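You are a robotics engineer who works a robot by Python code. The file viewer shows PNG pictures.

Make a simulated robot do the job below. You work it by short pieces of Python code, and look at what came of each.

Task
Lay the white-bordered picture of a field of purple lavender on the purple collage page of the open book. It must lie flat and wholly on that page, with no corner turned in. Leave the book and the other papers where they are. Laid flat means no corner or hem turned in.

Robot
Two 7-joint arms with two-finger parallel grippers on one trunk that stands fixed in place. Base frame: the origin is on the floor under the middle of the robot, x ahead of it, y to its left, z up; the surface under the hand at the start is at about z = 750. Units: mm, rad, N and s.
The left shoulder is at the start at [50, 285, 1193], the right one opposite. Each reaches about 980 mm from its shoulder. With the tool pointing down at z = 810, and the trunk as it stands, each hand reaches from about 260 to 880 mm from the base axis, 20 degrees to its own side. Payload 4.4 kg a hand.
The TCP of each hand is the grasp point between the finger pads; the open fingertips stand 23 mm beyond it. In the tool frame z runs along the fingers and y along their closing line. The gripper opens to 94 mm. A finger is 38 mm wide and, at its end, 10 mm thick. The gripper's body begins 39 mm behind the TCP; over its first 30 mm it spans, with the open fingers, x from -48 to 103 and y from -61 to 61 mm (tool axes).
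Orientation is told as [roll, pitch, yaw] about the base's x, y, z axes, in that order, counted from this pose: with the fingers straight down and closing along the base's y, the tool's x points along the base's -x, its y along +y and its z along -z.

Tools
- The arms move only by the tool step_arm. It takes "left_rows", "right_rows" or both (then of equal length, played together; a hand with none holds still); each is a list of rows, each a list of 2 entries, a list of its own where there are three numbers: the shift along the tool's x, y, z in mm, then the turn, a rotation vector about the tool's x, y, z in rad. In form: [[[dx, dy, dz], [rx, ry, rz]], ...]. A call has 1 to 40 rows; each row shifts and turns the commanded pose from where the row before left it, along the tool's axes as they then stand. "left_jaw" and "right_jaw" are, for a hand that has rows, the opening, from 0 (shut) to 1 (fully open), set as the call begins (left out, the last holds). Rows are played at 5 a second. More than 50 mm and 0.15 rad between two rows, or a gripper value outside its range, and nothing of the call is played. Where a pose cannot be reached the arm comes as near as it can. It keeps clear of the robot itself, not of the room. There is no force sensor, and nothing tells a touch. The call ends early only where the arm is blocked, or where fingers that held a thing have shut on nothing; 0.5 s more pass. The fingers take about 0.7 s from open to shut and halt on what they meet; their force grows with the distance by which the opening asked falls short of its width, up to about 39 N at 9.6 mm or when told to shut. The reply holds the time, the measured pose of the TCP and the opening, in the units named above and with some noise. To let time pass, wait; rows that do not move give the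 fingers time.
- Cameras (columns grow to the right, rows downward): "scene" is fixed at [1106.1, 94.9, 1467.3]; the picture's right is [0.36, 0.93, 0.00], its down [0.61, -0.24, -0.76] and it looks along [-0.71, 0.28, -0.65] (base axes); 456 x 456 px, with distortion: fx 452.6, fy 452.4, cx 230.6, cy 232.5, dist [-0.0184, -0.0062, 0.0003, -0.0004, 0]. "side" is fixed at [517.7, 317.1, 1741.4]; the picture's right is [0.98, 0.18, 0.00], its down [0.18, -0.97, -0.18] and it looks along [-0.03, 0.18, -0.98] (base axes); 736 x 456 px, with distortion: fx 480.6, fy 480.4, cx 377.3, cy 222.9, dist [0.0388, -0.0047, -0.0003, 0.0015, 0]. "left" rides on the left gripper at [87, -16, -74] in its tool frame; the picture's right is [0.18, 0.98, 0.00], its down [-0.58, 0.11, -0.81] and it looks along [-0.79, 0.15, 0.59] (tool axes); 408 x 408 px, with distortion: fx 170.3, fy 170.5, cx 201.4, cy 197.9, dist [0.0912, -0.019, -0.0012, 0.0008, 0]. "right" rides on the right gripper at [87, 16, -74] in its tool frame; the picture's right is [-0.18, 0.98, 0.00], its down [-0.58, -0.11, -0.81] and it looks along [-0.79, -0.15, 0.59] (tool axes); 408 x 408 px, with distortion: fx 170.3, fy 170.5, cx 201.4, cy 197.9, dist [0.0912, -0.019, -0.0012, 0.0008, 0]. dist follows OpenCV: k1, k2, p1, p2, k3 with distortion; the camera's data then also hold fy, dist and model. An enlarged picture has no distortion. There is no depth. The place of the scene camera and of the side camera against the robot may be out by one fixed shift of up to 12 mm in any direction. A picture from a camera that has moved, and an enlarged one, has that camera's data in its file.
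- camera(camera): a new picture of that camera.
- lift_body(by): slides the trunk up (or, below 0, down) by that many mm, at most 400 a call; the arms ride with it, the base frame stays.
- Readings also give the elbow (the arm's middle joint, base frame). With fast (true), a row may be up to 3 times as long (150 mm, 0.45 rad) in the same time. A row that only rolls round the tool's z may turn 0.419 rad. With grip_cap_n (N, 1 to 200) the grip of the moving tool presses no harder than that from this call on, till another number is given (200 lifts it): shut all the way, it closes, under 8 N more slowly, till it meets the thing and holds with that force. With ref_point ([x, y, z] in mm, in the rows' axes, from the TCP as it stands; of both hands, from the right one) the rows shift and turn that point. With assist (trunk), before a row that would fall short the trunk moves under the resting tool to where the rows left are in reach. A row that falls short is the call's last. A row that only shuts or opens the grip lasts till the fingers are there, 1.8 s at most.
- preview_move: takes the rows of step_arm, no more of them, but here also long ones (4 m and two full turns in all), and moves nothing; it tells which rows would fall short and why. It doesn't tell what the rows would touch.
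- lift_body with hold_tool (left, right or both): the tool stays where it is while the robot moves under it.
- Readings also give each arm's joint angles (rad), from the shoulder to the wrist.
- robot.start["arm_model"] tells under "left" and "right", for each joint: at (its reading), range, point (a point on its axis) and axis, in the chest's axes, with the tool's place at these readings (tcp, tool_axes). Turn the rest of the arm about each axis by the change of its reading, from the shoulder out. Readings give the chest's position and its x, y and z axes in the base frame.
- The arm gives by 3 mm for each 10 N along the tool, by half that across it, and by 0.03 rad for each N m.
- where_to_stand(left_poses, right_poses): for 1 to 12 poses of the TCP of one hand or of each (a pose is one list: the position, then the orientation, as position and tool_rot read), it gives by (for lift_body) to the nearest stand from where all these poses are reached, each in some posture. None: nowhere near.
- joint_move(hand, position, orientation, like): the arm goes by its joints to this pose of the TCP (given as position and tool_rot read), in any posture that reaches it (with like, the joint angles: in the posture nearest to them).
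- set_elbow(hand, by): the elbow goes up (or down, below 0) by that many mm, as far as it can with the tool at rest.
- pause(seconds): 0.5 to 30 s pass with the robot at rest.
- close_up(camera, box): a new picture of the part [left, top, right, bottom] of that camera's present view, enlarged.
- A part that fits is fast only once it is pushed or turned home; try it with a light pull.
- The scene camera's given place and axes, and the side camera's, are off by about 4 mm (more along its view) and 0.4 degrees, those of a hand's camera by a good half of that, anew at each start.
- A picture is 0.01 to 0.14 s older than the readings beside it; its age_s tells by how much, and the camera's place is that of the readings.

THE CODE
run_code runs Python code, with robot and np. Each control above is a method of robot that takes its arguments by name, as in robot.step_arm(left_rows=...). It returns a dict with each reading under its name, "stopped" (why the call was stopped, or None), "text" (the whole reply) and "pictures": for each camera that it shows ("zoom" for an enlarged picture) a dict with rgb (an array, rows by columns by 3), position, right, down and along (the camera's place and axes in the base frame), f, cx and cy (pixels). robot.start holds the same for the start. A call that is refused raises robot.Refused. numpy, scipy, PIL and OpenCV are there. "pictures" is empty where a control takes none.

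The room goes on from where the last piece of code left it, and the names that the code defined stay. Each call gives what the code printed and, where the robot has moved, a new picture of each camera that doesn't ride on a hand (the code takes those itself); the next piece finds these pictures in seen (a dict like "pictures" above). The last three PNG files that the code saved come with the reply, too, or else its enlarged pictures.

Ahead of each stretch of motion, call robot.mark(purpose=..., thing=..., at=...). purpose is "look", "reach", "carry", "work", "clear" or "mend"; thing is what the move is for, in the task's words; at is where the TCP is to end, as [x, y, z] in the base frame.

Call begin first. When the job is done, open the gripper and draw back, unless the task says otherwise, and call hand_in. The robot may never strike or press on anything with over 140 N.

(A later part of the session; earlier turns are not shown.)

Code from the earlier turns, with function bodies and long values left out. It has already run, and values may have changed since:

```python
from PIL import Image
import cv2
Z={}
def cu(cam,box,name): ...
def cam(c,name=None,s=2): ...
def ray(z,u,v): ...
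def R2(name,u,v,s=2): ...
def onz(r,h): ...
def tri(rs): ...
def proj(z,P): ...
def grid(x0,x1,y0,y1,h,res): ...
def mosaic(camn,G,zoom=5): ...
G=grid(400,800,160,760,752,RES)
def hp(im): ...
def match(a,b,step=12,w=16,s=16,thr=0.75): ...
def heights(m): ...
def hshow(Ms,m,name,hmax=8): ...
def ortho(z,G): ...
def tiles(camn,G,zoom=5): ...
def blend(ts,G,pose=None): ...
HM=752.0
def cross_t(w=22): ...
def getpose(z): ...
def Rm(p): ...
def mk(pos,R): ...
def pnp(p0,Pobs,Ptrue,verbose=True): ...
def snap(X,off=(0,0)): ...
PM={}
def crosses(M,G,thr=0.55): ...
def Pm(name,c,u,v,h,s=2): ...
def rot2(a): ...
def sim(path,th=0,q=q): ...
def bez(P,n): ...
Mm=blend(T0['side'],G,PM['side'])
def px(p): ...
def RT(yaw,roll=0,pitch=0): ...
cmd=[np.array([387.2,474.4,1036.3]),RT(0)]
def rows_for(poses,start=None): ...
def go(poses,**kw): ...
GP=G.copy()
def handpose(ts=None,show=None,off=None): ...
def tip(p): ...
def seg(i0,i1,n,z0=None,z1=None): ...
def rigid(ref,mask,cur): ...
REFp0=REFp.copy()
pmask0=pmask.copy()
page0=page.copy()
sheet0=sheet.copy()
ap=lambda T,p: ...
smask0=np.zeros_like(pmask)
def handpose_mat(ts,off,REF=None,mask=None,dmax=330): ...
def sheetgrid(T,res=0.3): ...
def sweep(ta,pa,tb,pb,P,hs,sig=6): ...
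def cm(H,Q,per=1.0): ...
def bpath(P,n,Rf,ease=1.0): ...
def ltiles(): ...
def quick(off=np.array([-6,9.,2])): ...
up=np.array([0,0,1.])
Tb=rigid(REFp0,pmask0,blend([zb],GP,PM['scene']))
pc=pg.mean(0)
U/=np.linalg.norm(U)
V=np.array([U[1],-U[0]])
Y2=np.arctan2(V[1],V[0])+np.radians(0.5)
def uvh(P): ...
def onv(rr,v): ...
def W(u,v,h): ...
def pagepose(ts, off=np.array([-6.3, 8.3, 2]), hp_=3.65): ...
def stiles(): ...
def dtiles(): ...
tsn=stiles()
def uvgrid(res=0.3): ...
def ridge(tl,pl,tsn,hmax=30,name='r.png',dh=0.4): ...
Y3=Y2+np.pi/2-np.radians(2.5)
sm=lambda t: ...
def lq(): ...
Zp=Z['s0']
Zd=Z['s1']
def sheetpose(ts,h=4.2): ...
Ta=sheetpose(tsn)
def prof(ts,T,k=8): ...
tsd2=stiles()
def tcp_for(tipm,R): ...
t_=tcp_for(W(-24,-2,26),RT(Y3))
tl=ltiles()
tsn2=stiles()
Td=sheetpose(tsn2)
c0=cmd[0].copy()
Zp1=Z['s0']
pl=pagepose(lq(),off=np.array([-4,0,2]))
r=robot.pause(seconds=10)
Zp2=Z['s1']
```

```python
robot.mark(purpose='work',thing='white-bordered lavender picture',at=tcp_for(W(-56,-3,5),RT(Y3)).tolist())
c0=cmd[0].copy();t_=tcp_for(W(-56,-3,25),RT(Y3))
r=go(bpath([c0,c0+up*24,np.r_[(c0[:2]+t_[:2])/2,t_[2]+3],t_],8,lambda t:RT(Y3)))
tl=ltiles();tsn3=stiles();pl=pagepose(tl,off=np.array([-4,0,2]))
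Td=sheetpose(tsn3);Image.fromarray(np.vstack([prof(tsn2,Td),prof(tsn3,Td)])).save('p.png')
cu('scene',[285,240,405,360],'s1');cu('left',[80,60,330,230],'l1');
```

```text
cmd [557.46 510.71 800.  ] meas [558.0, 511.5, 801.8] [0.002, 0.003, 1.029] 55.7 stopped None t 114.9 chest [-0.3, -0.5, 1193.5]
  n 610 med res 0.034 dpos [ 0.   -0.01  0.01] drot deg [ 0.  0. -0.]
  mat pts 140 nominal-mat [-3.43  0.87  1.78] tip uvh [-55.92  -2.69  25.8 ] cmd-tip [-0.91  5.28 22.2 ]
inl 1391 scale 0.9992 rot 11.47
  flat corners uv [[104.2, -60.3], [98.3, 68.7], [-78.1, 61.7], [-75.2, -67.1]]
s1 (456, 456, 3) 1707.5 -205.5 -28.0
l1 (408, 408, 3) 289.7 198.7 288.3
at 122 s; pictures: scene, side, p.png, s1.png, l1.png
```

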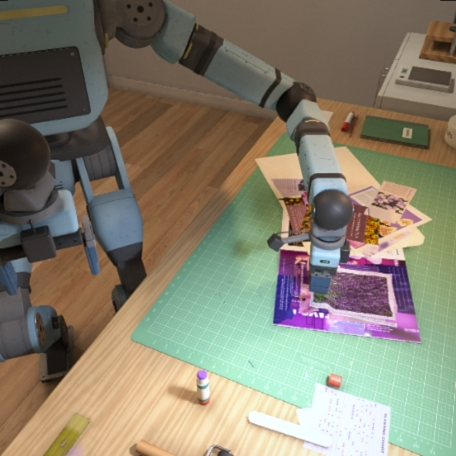

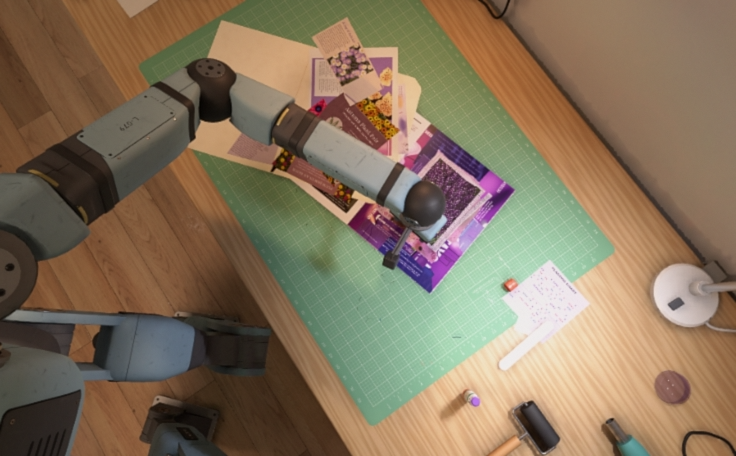

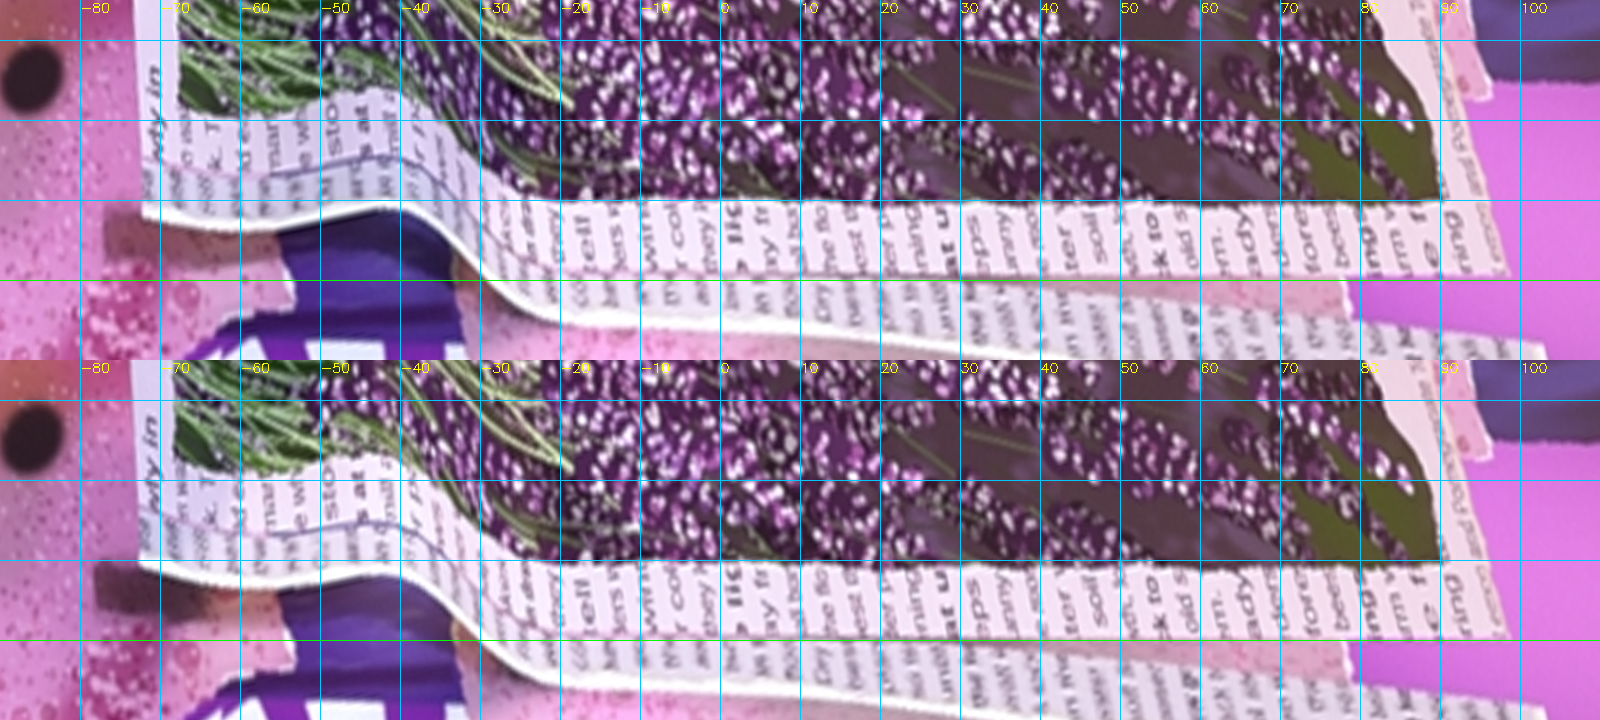

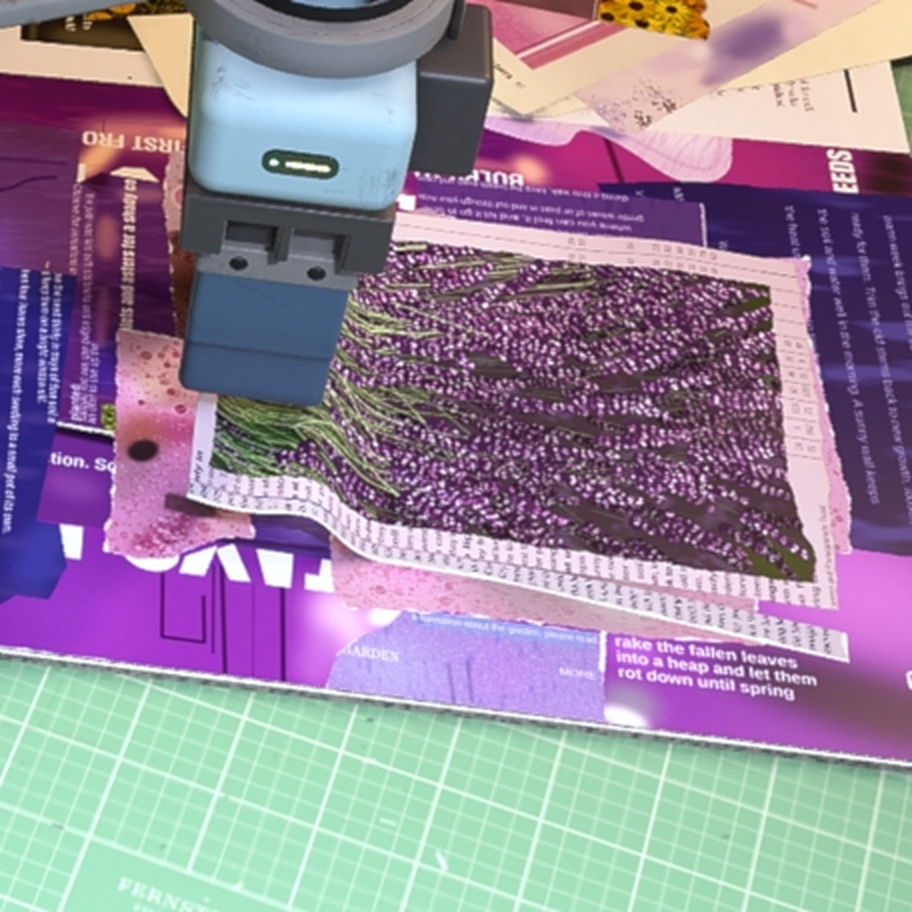

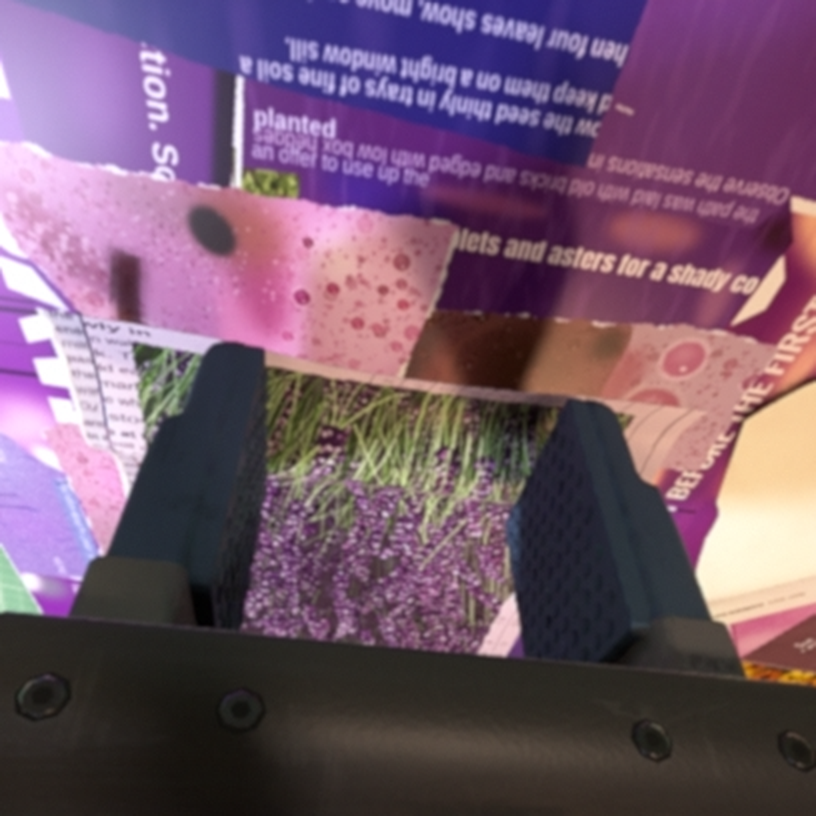

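```python
tS=[robot.close_up(camera='side',box=[u,v,u+136,v+84])['pictures']['zoom'] for u,v in [(390,120),(390,190),(350,220)]]
tC=[robot.close_up(camera='scene',box=[u,255,u+90,345])['pictures']['zoom'] for u in (268,340)]
Ma=blend(tS,G,PM['side']);Mb=blend(tC,G,PM['scene']);Ps=PM['side']['position']
m=match(hp(Ma),hp(Mb));hshow(Ma,m,'hm.png')
Tb2=rigid(REFp0,pmask0,blend(tS,GP,PM['side']));print(ap(Tb2,page0)-page0,ap(Tb,page0)-page0)
Y4=Y2-np.radians(2.5)
seq=[(W(-75,-3,40),RT(Y4,np.radians(35))),(W(-60,-3,15),RT(Y4,np.radians(35))),(W(20,0,185),RT(Y4,0)),(W(20,0,125),RT(Y4,0)),(W(110,4,10),RT(Y4,np.radians(-30))),(W(20,0,140),RT(Y4,0)),(W(-55,-3,10),RT(Y4,np.radians(30)))]
print(robot.preview_move(left_rows=rows_for([(tcp_for(p,R),R) for p,R in seq]))['text'])
Image.fromarray(prof(tsn,Ta,k=20)[:,:1800]).save('p.png')
```

```text
inl 362 scale 1.0000 rot 0.84
[[ 1.18  5.24]
 [ 2.82  8.05]
 [-0.75 10.14]
 [-2.47  7.24]] [[ 0.5   5.38]
 [ 2.25  8.14]
 [-1.26 10.37]
 [-3.1   7.52]]
left hand would fall short: row 5 (row 5: the arm is stretched; short by 5.0 mm and 0.017 rad; another posture of the arm reaches the last pose; with assist the robot looks for a place from which the rows are in reach)
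at 128 s; pictures: scene, side, hm.png, p.png
```

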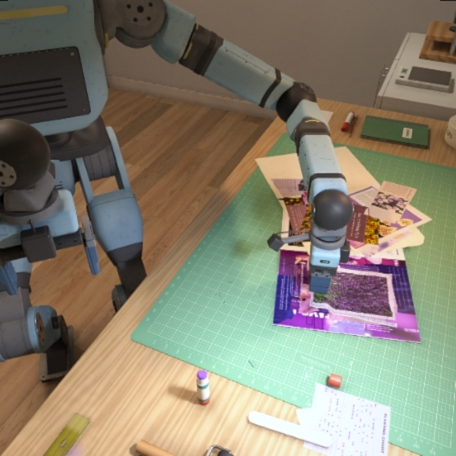

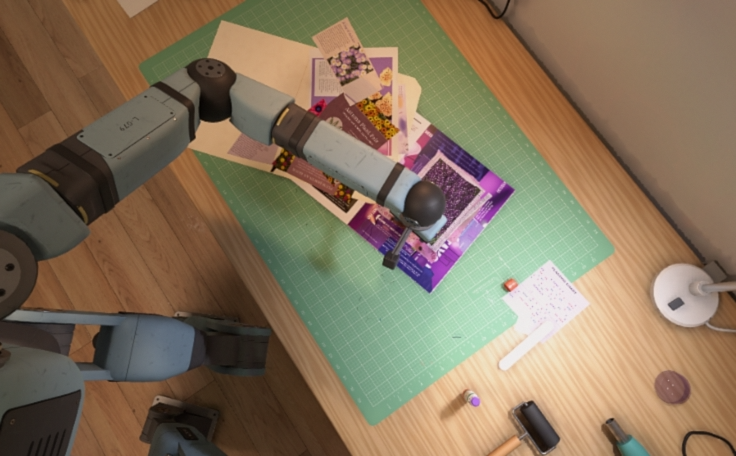

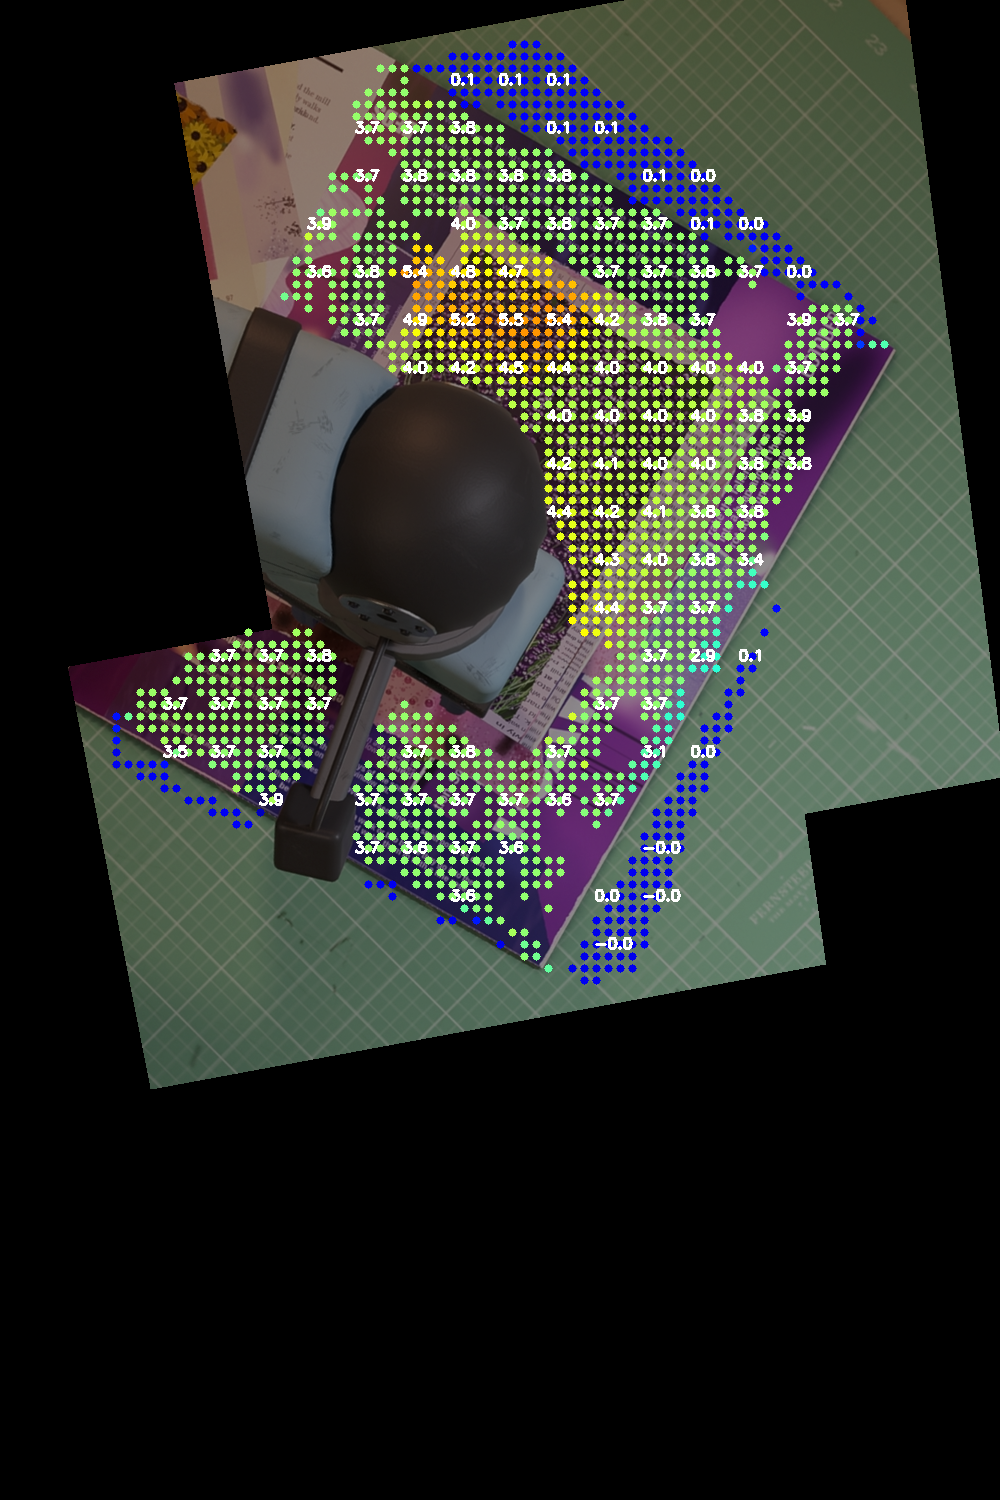

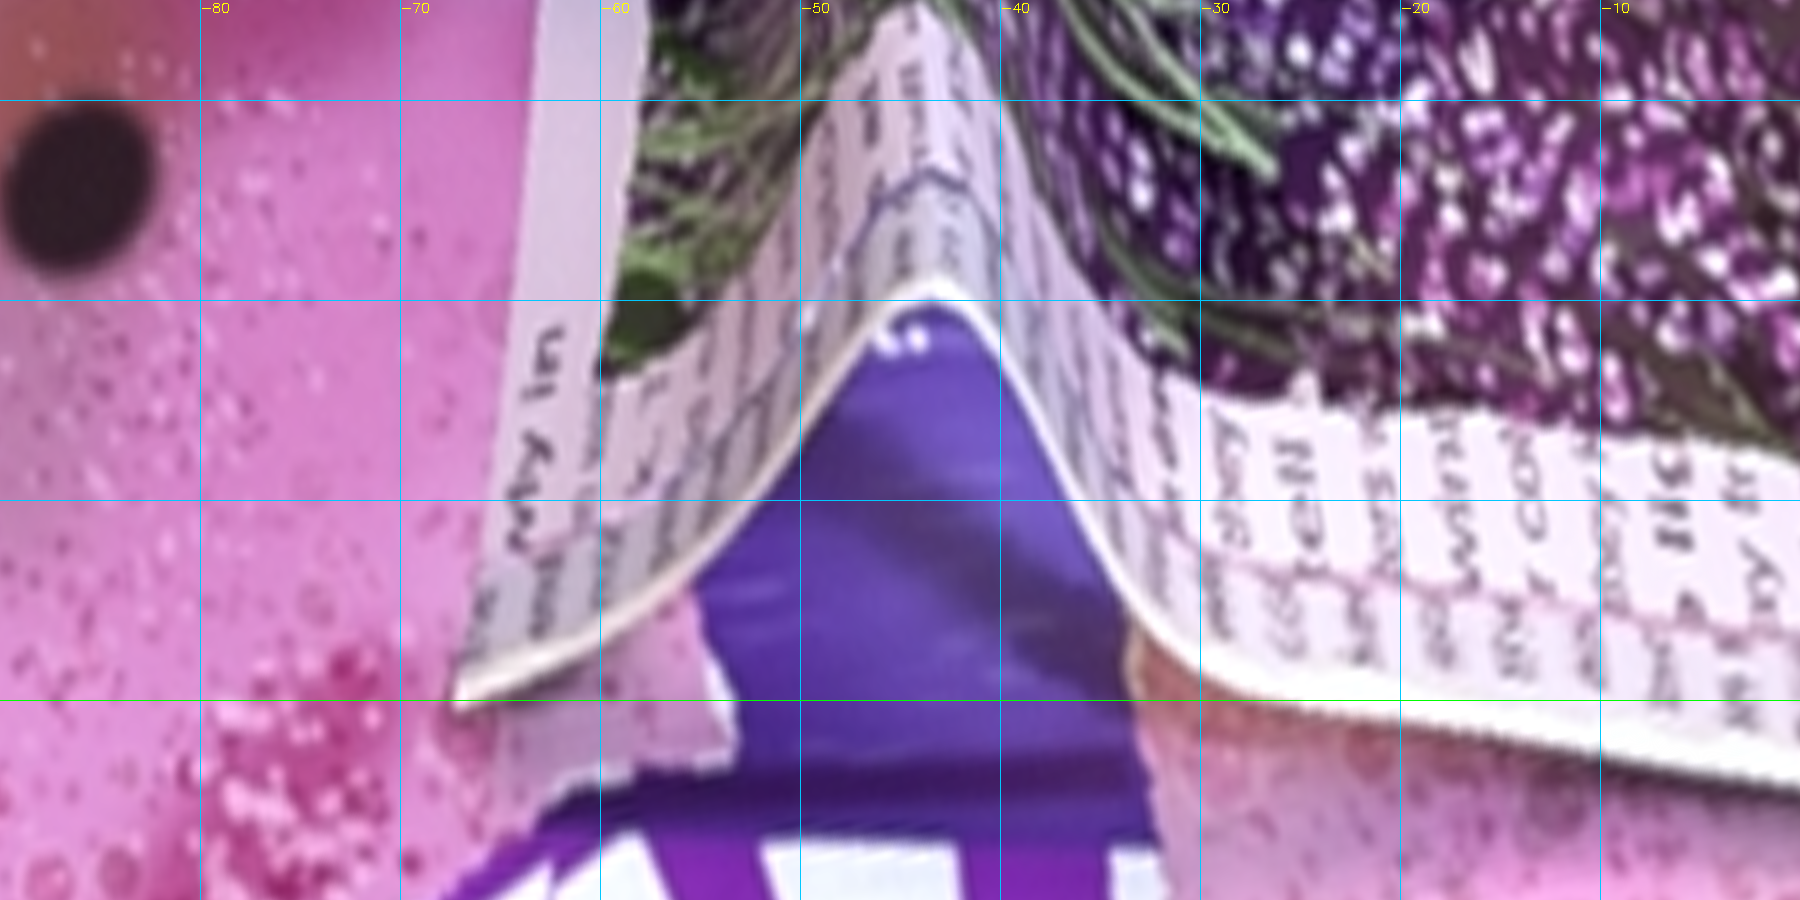

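```python
Tb=Tb2
rad=np.radians
seq=[(W(-71,-3,30),RT(Y4,rad(35))),(W(-58,-3,16),RT(Y4,rad(35))),(W(-90,-3,185),RT(Y4,0)),(W(-90,-3,125),RT(Y4,0)),(W(32,0,10),RT(Y4,rad(-35))),(W(90,0,160),RT(Y4,0)),(W(-55,-3,10),RT(Y4,rad(30)))]
pv=robot.preview_move(left_rows=rows_for([(tcp_for(p,R),R) for p,R in seq]))['text'];print(pv)
assert 'every row' in pv
n=14;tt=np.arange(1,n+1)/n;ang=0.45*sm(tt)+0.55*tt
poses=[]
for t,a in zip(tt,ang):
    R=RT(Y3+(Y4-Y3)*a,rad(35)*a);poses.append((tcp_for(W(-56-15*a,-3.5,25+4*a+7*np.sin(np.pi*a)),R),R))
print(max(np.linalg.norm(x[1]) for x in rows_for(poses)))
robot.mark(purpose='mend',thing='white-bordered lavender picture',at=tcp_for(W(-58,-3,16),RT(Y4,rad(35))).tolist())
r=go(poses,left_jaw=18/94)
tl=ltiles();pl=pagepose(tl,off=np.array([-6,7,2]))
cu('scene',[285,250,361,326],'s1');cu('left',[130,0,310,200],'l1');
```

```text
every row is in reach
0.14690421753342361
cmd [542.97 486.51 799.84] meas [542.1, 486.8, 800.0] [0.617, 0.003, -0.545] 19.8 stopped None t 134.3 chest [-1.0, -0.2, 1192.1]
  n 418 med res 0.023 dpos [0.   0.01 0.  ] drot deg [-0.  0. -0.]
  mat pts 8 nominal-mat [-7.09  7.92  1.13] tip uvh [-70.98  -2.59  28.93] cmd-tip [-8.19 -5.69 18.91]
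s1 (456, 456, 3) 2704.9 -325.4 -104.5
l1 (408, 408, 3) 376.5 165.6 403.2
at 134 s; pictures: scene, side, s1.png, l1.png
```

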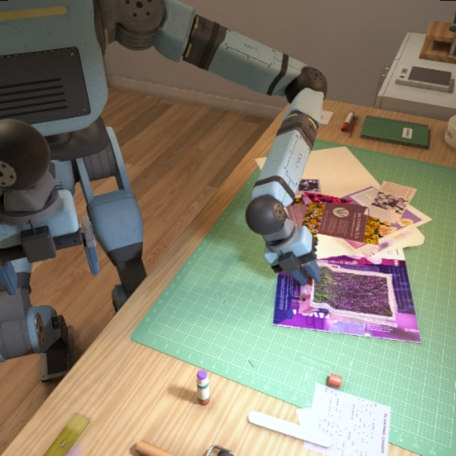

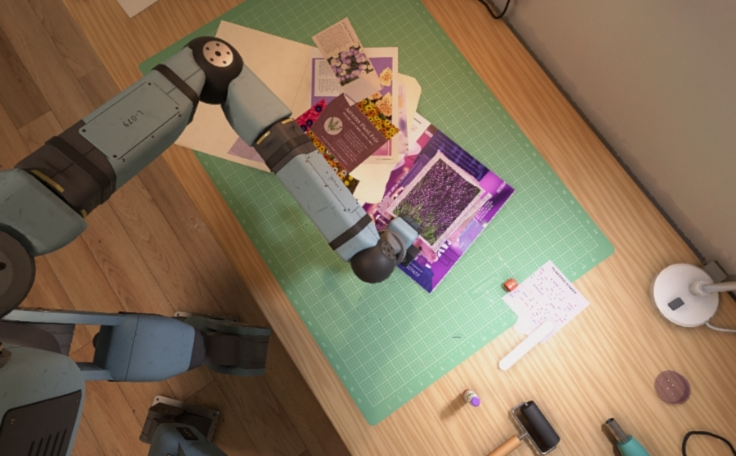

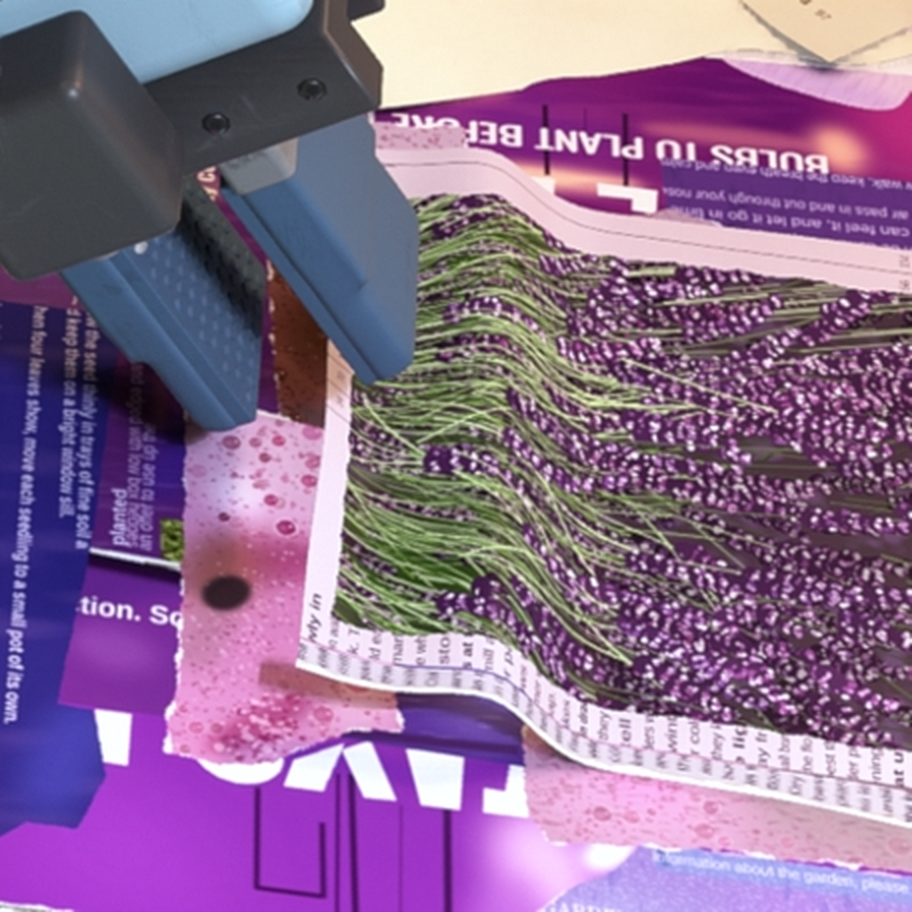

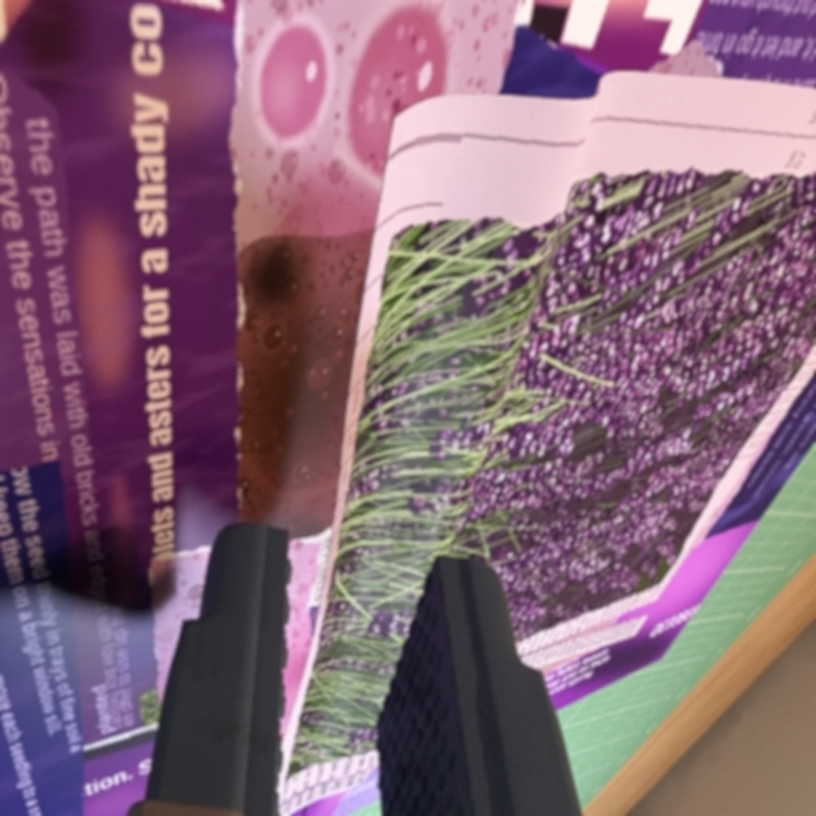

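```python
sc={**Z['s1'],**PM['scene']};lc={**Z['l1'],**pl}
def rr(z,u,v): return ray(z,(u+.5)/2-.5,(v+.5)/2-.5)
o,d1=rr(sc,328,345);_,d2=rr(sc,320,450);nrm=np.cross(d1,d2)
for uv in [(346,420),(340,480),(331,540),(322,600),(310,660)]:
    o2,d=rr(lc,*uv);P=o2+d*((o-o2)@nrm)/(d@nrm);print(uvh(P))
tsn4=stiles();tsd4=dtiles()
Hh,Qq=ridge(tsd4,PM['side'],tsn4,hmax=24)
```

```text
[-66.6  -31.62  16.14]
[-67.13 -23.46  17.68]
[-67.69 -13.86  18.67]
[-68.33  -2.95  19.8 ]
[-69.04  10.29  20.26]
at 134 s; pictures: r.png
```

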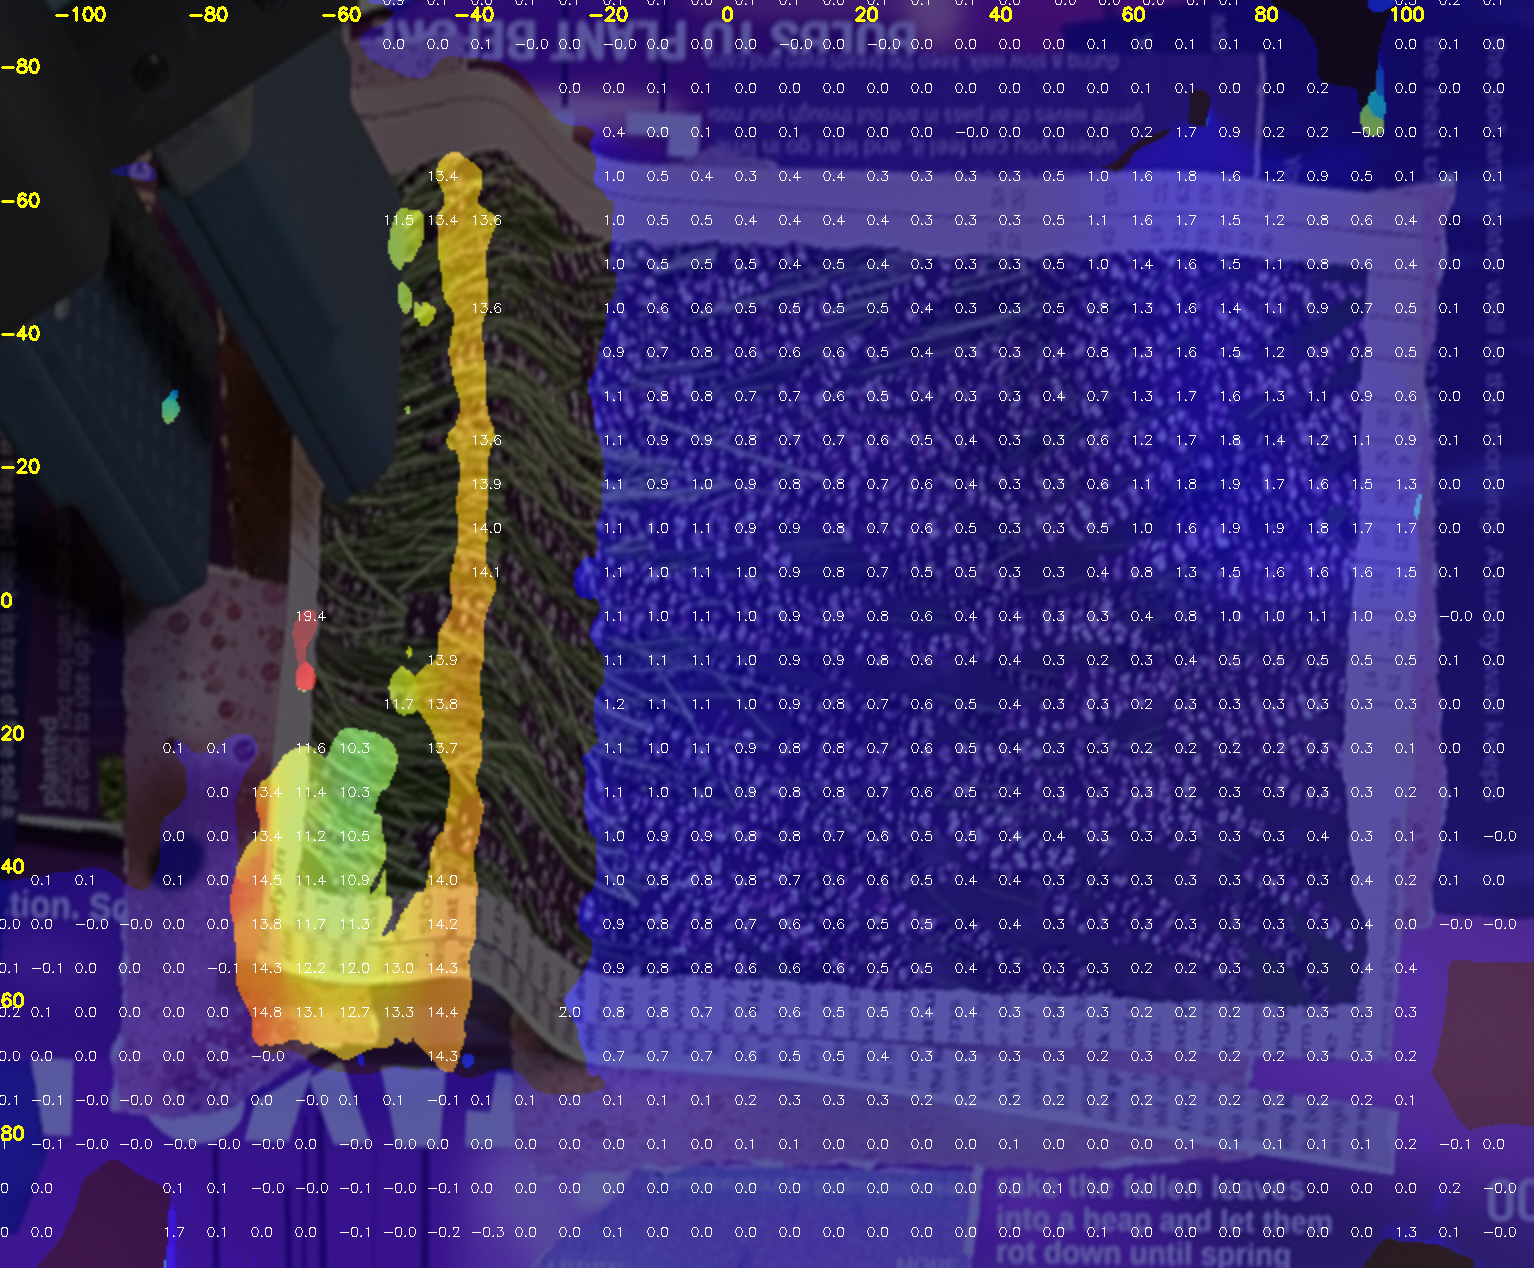

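```python
R35=RT(Y4,rad(35))
pp=bpath([W(-71,-3.5,29),W(-66,-3.5,22),W(-61,-3.5,16.6),W(-55.4,-3.5,16.4)],6,lambda t:R35)
r=go([(tcp_for(p,R),R) for p,R in pp])
cu('left',[130,0,310,200],'l0')
r=go([(cmd[0].copy(),cmd[1])],left_jaw=0.0)
cu('scene',[285,250,381,346],'s1');cu('left',[130,0,310,200],'l1');
```

```text
cmd [550.52 500.16 787.24] meas [550.5, 500.2, 786.6] [0.617, 0.003, -0.543] 19.8 stopped None t 135.8 chest [-0.9, -0.2, 1192.1]
l0 (408, 408, 3) 376.5 165.6 403.2
cmd [550.52 500.16 787.24] meas [550.5, 500.3, 786.8] [0.615, 0.002, -0.54] 1.5 stopped None t 137.2 chest [-1.0, -0.2, 1192.1]
s1 (456, 456, 3) 2138.4 -257.2 -82.5
l1 (408, 408, 3) 376.5 165.6 403.2
at 137 s; pictures: scene, side, l0.png, s1.png, l1.png
```

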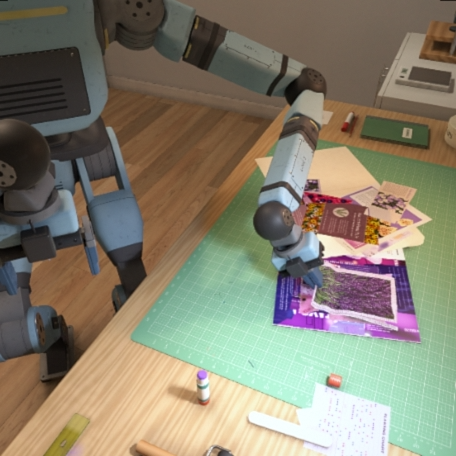

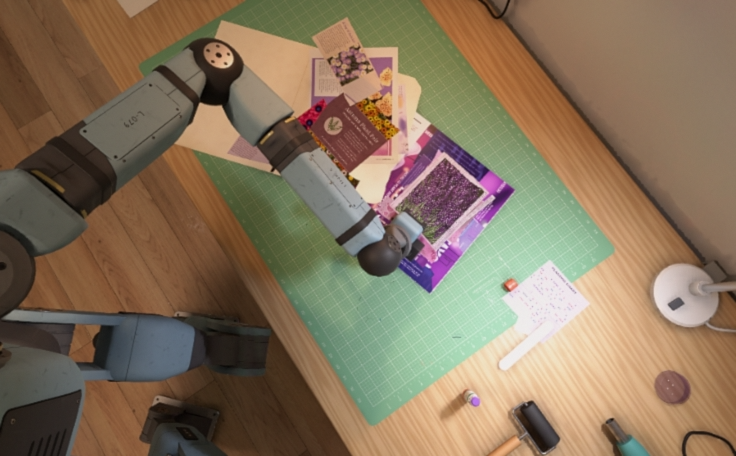

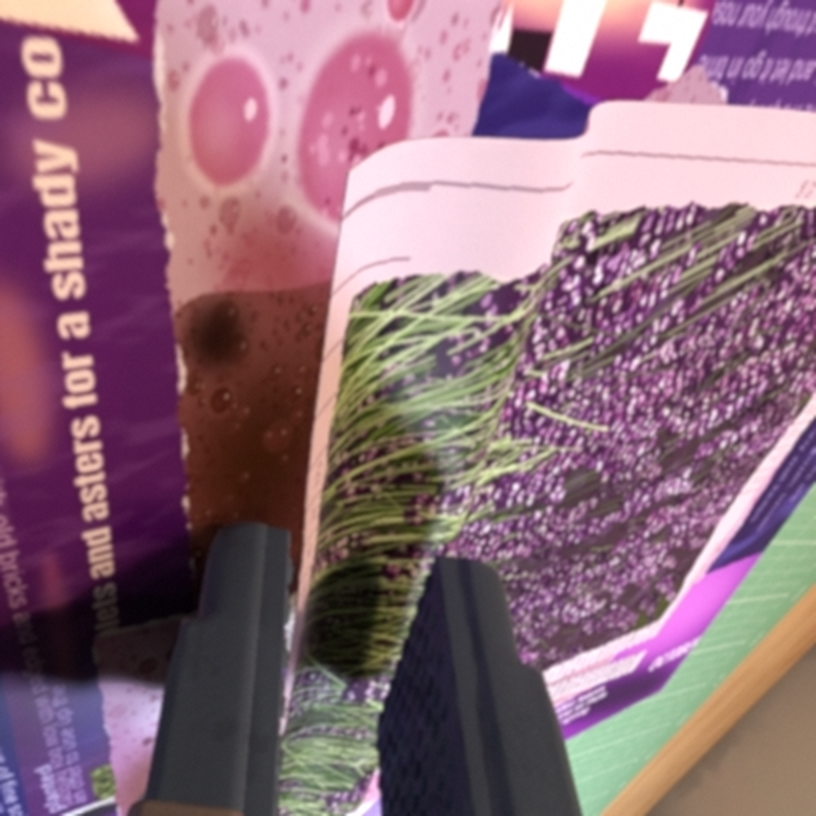

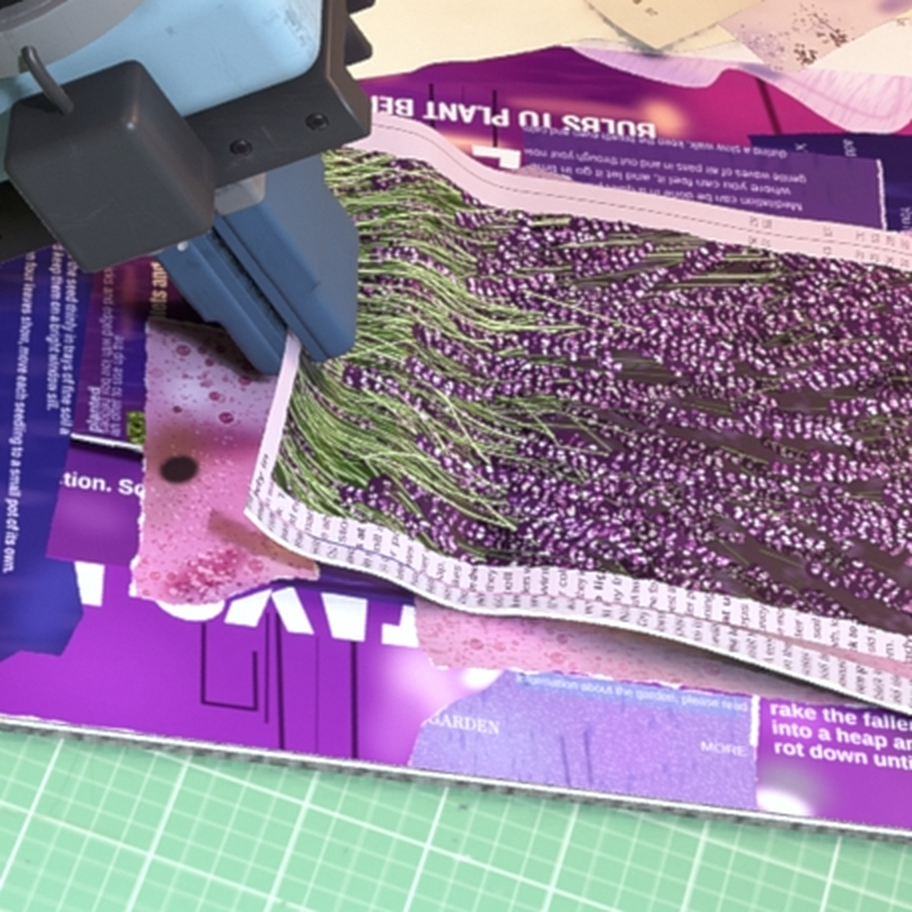

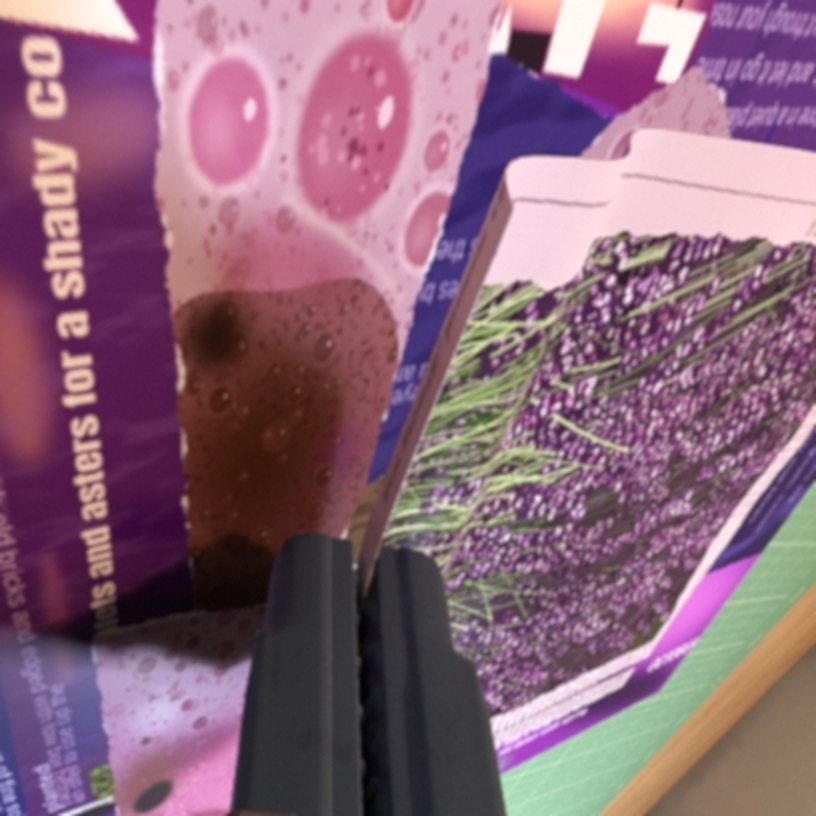

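```python
pp=bpath([W(-55.4,-3.5,16.4),W(-62,-3.5,70),W(-80,-3,130),W(-80,-3,176)],13,lambda t:RT(Y4,rad(35-47*t)))
robot.mark(purpose='mend',thing='white-bordered lavender picture',at=tcp_for(*pp[-1]).tolist())
r=go([(tcp_for(p,R),R) for p,R in pp])
cu('scene',[255,170,425,340],'s1');cam('left','l1');
```

```text
cmd [548.29 493.81 950.5 ] meas [548.0, 495.0, 951.5] [-0.209, 0.002, -0.543] 1.5 stopped None t 140.3 chest [-0.5, 0.3, 1193.1]
s1 (456, 456, 3) 1207.0 -65.3 167.6
at 141 s; pictures: scene, side, s1.png, l1.png
```

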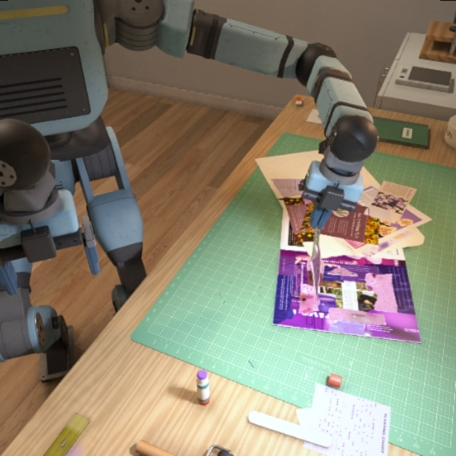

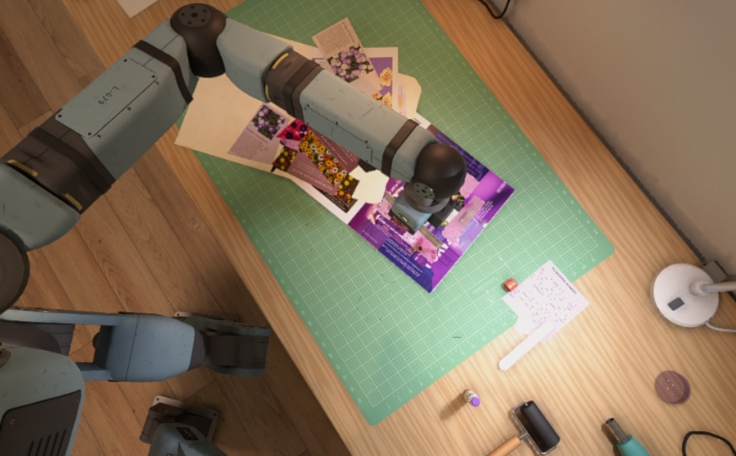

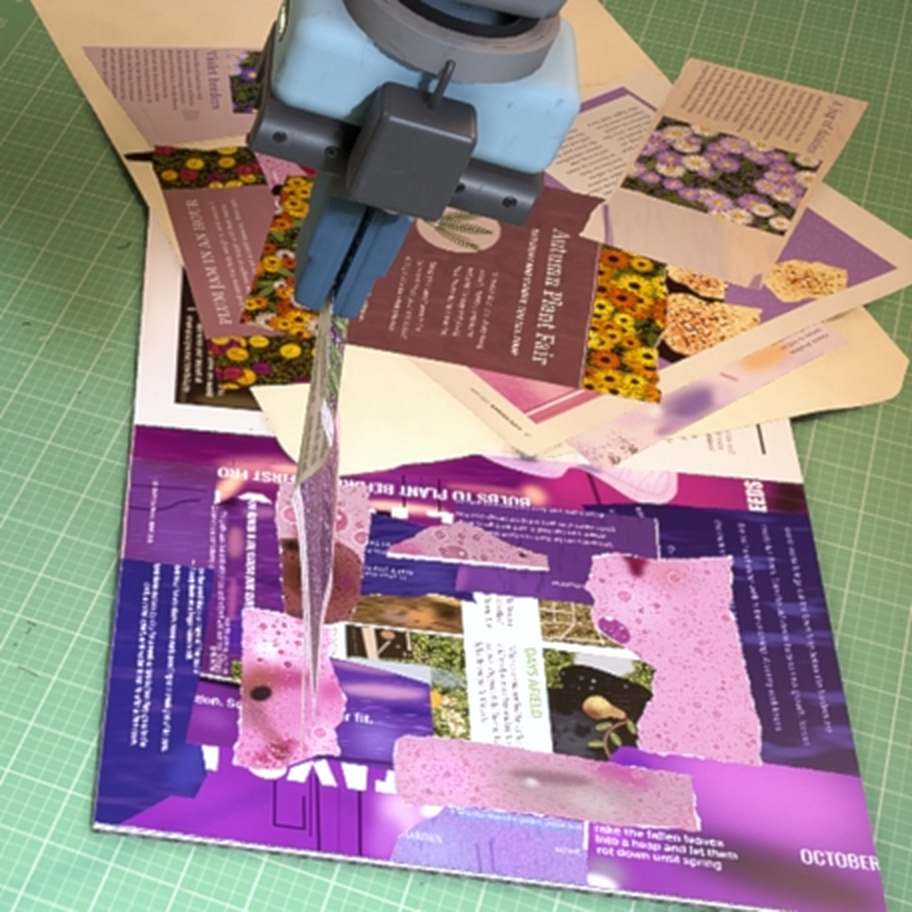

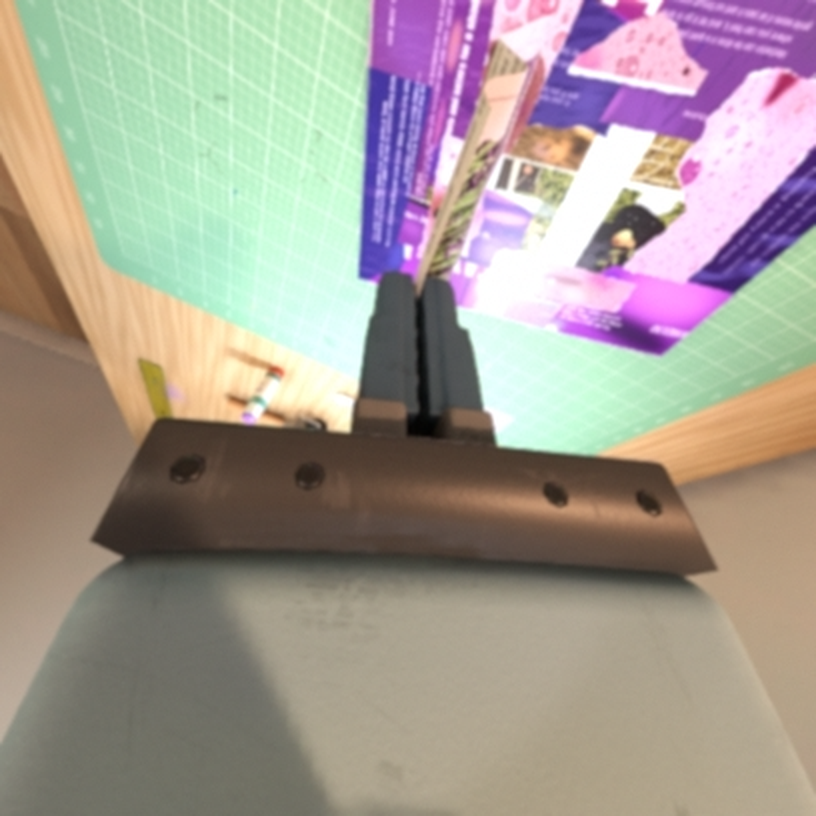

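```python
cu('scene',[275,220,365,315],'s1');cu('side',[360,185,482,261],'s2');cu('left',[160,0,310,170],'l1');
pl=pagepose([robot.close_up(camera='left',box=[u,0,u+170,170])['pictures']['zoom'] for u in (60,230)],off=np.array([-6.5,8,1.5]))
```

```text
s1 (456, 456, 3) 2168.2 -201.3 59.8
s2 (454, 736, 3) 2873.1 107.7 226.6
l1 (408, 408, 3) 447.4 120.1 478.5
  n 1320 med res 0.030 dpos [ 0.01 -0.    0.01] drot deg [ 0.  0. -0.]
  mat pts 19 nominal-mat [-5.8   8.64  1.75] tip uvh [-79.91  -3.28 177.02] cmd-tip [ 2.06  9.08 21.48]
at 141 s; pictures: s1.png, s2.png, l1.png
```

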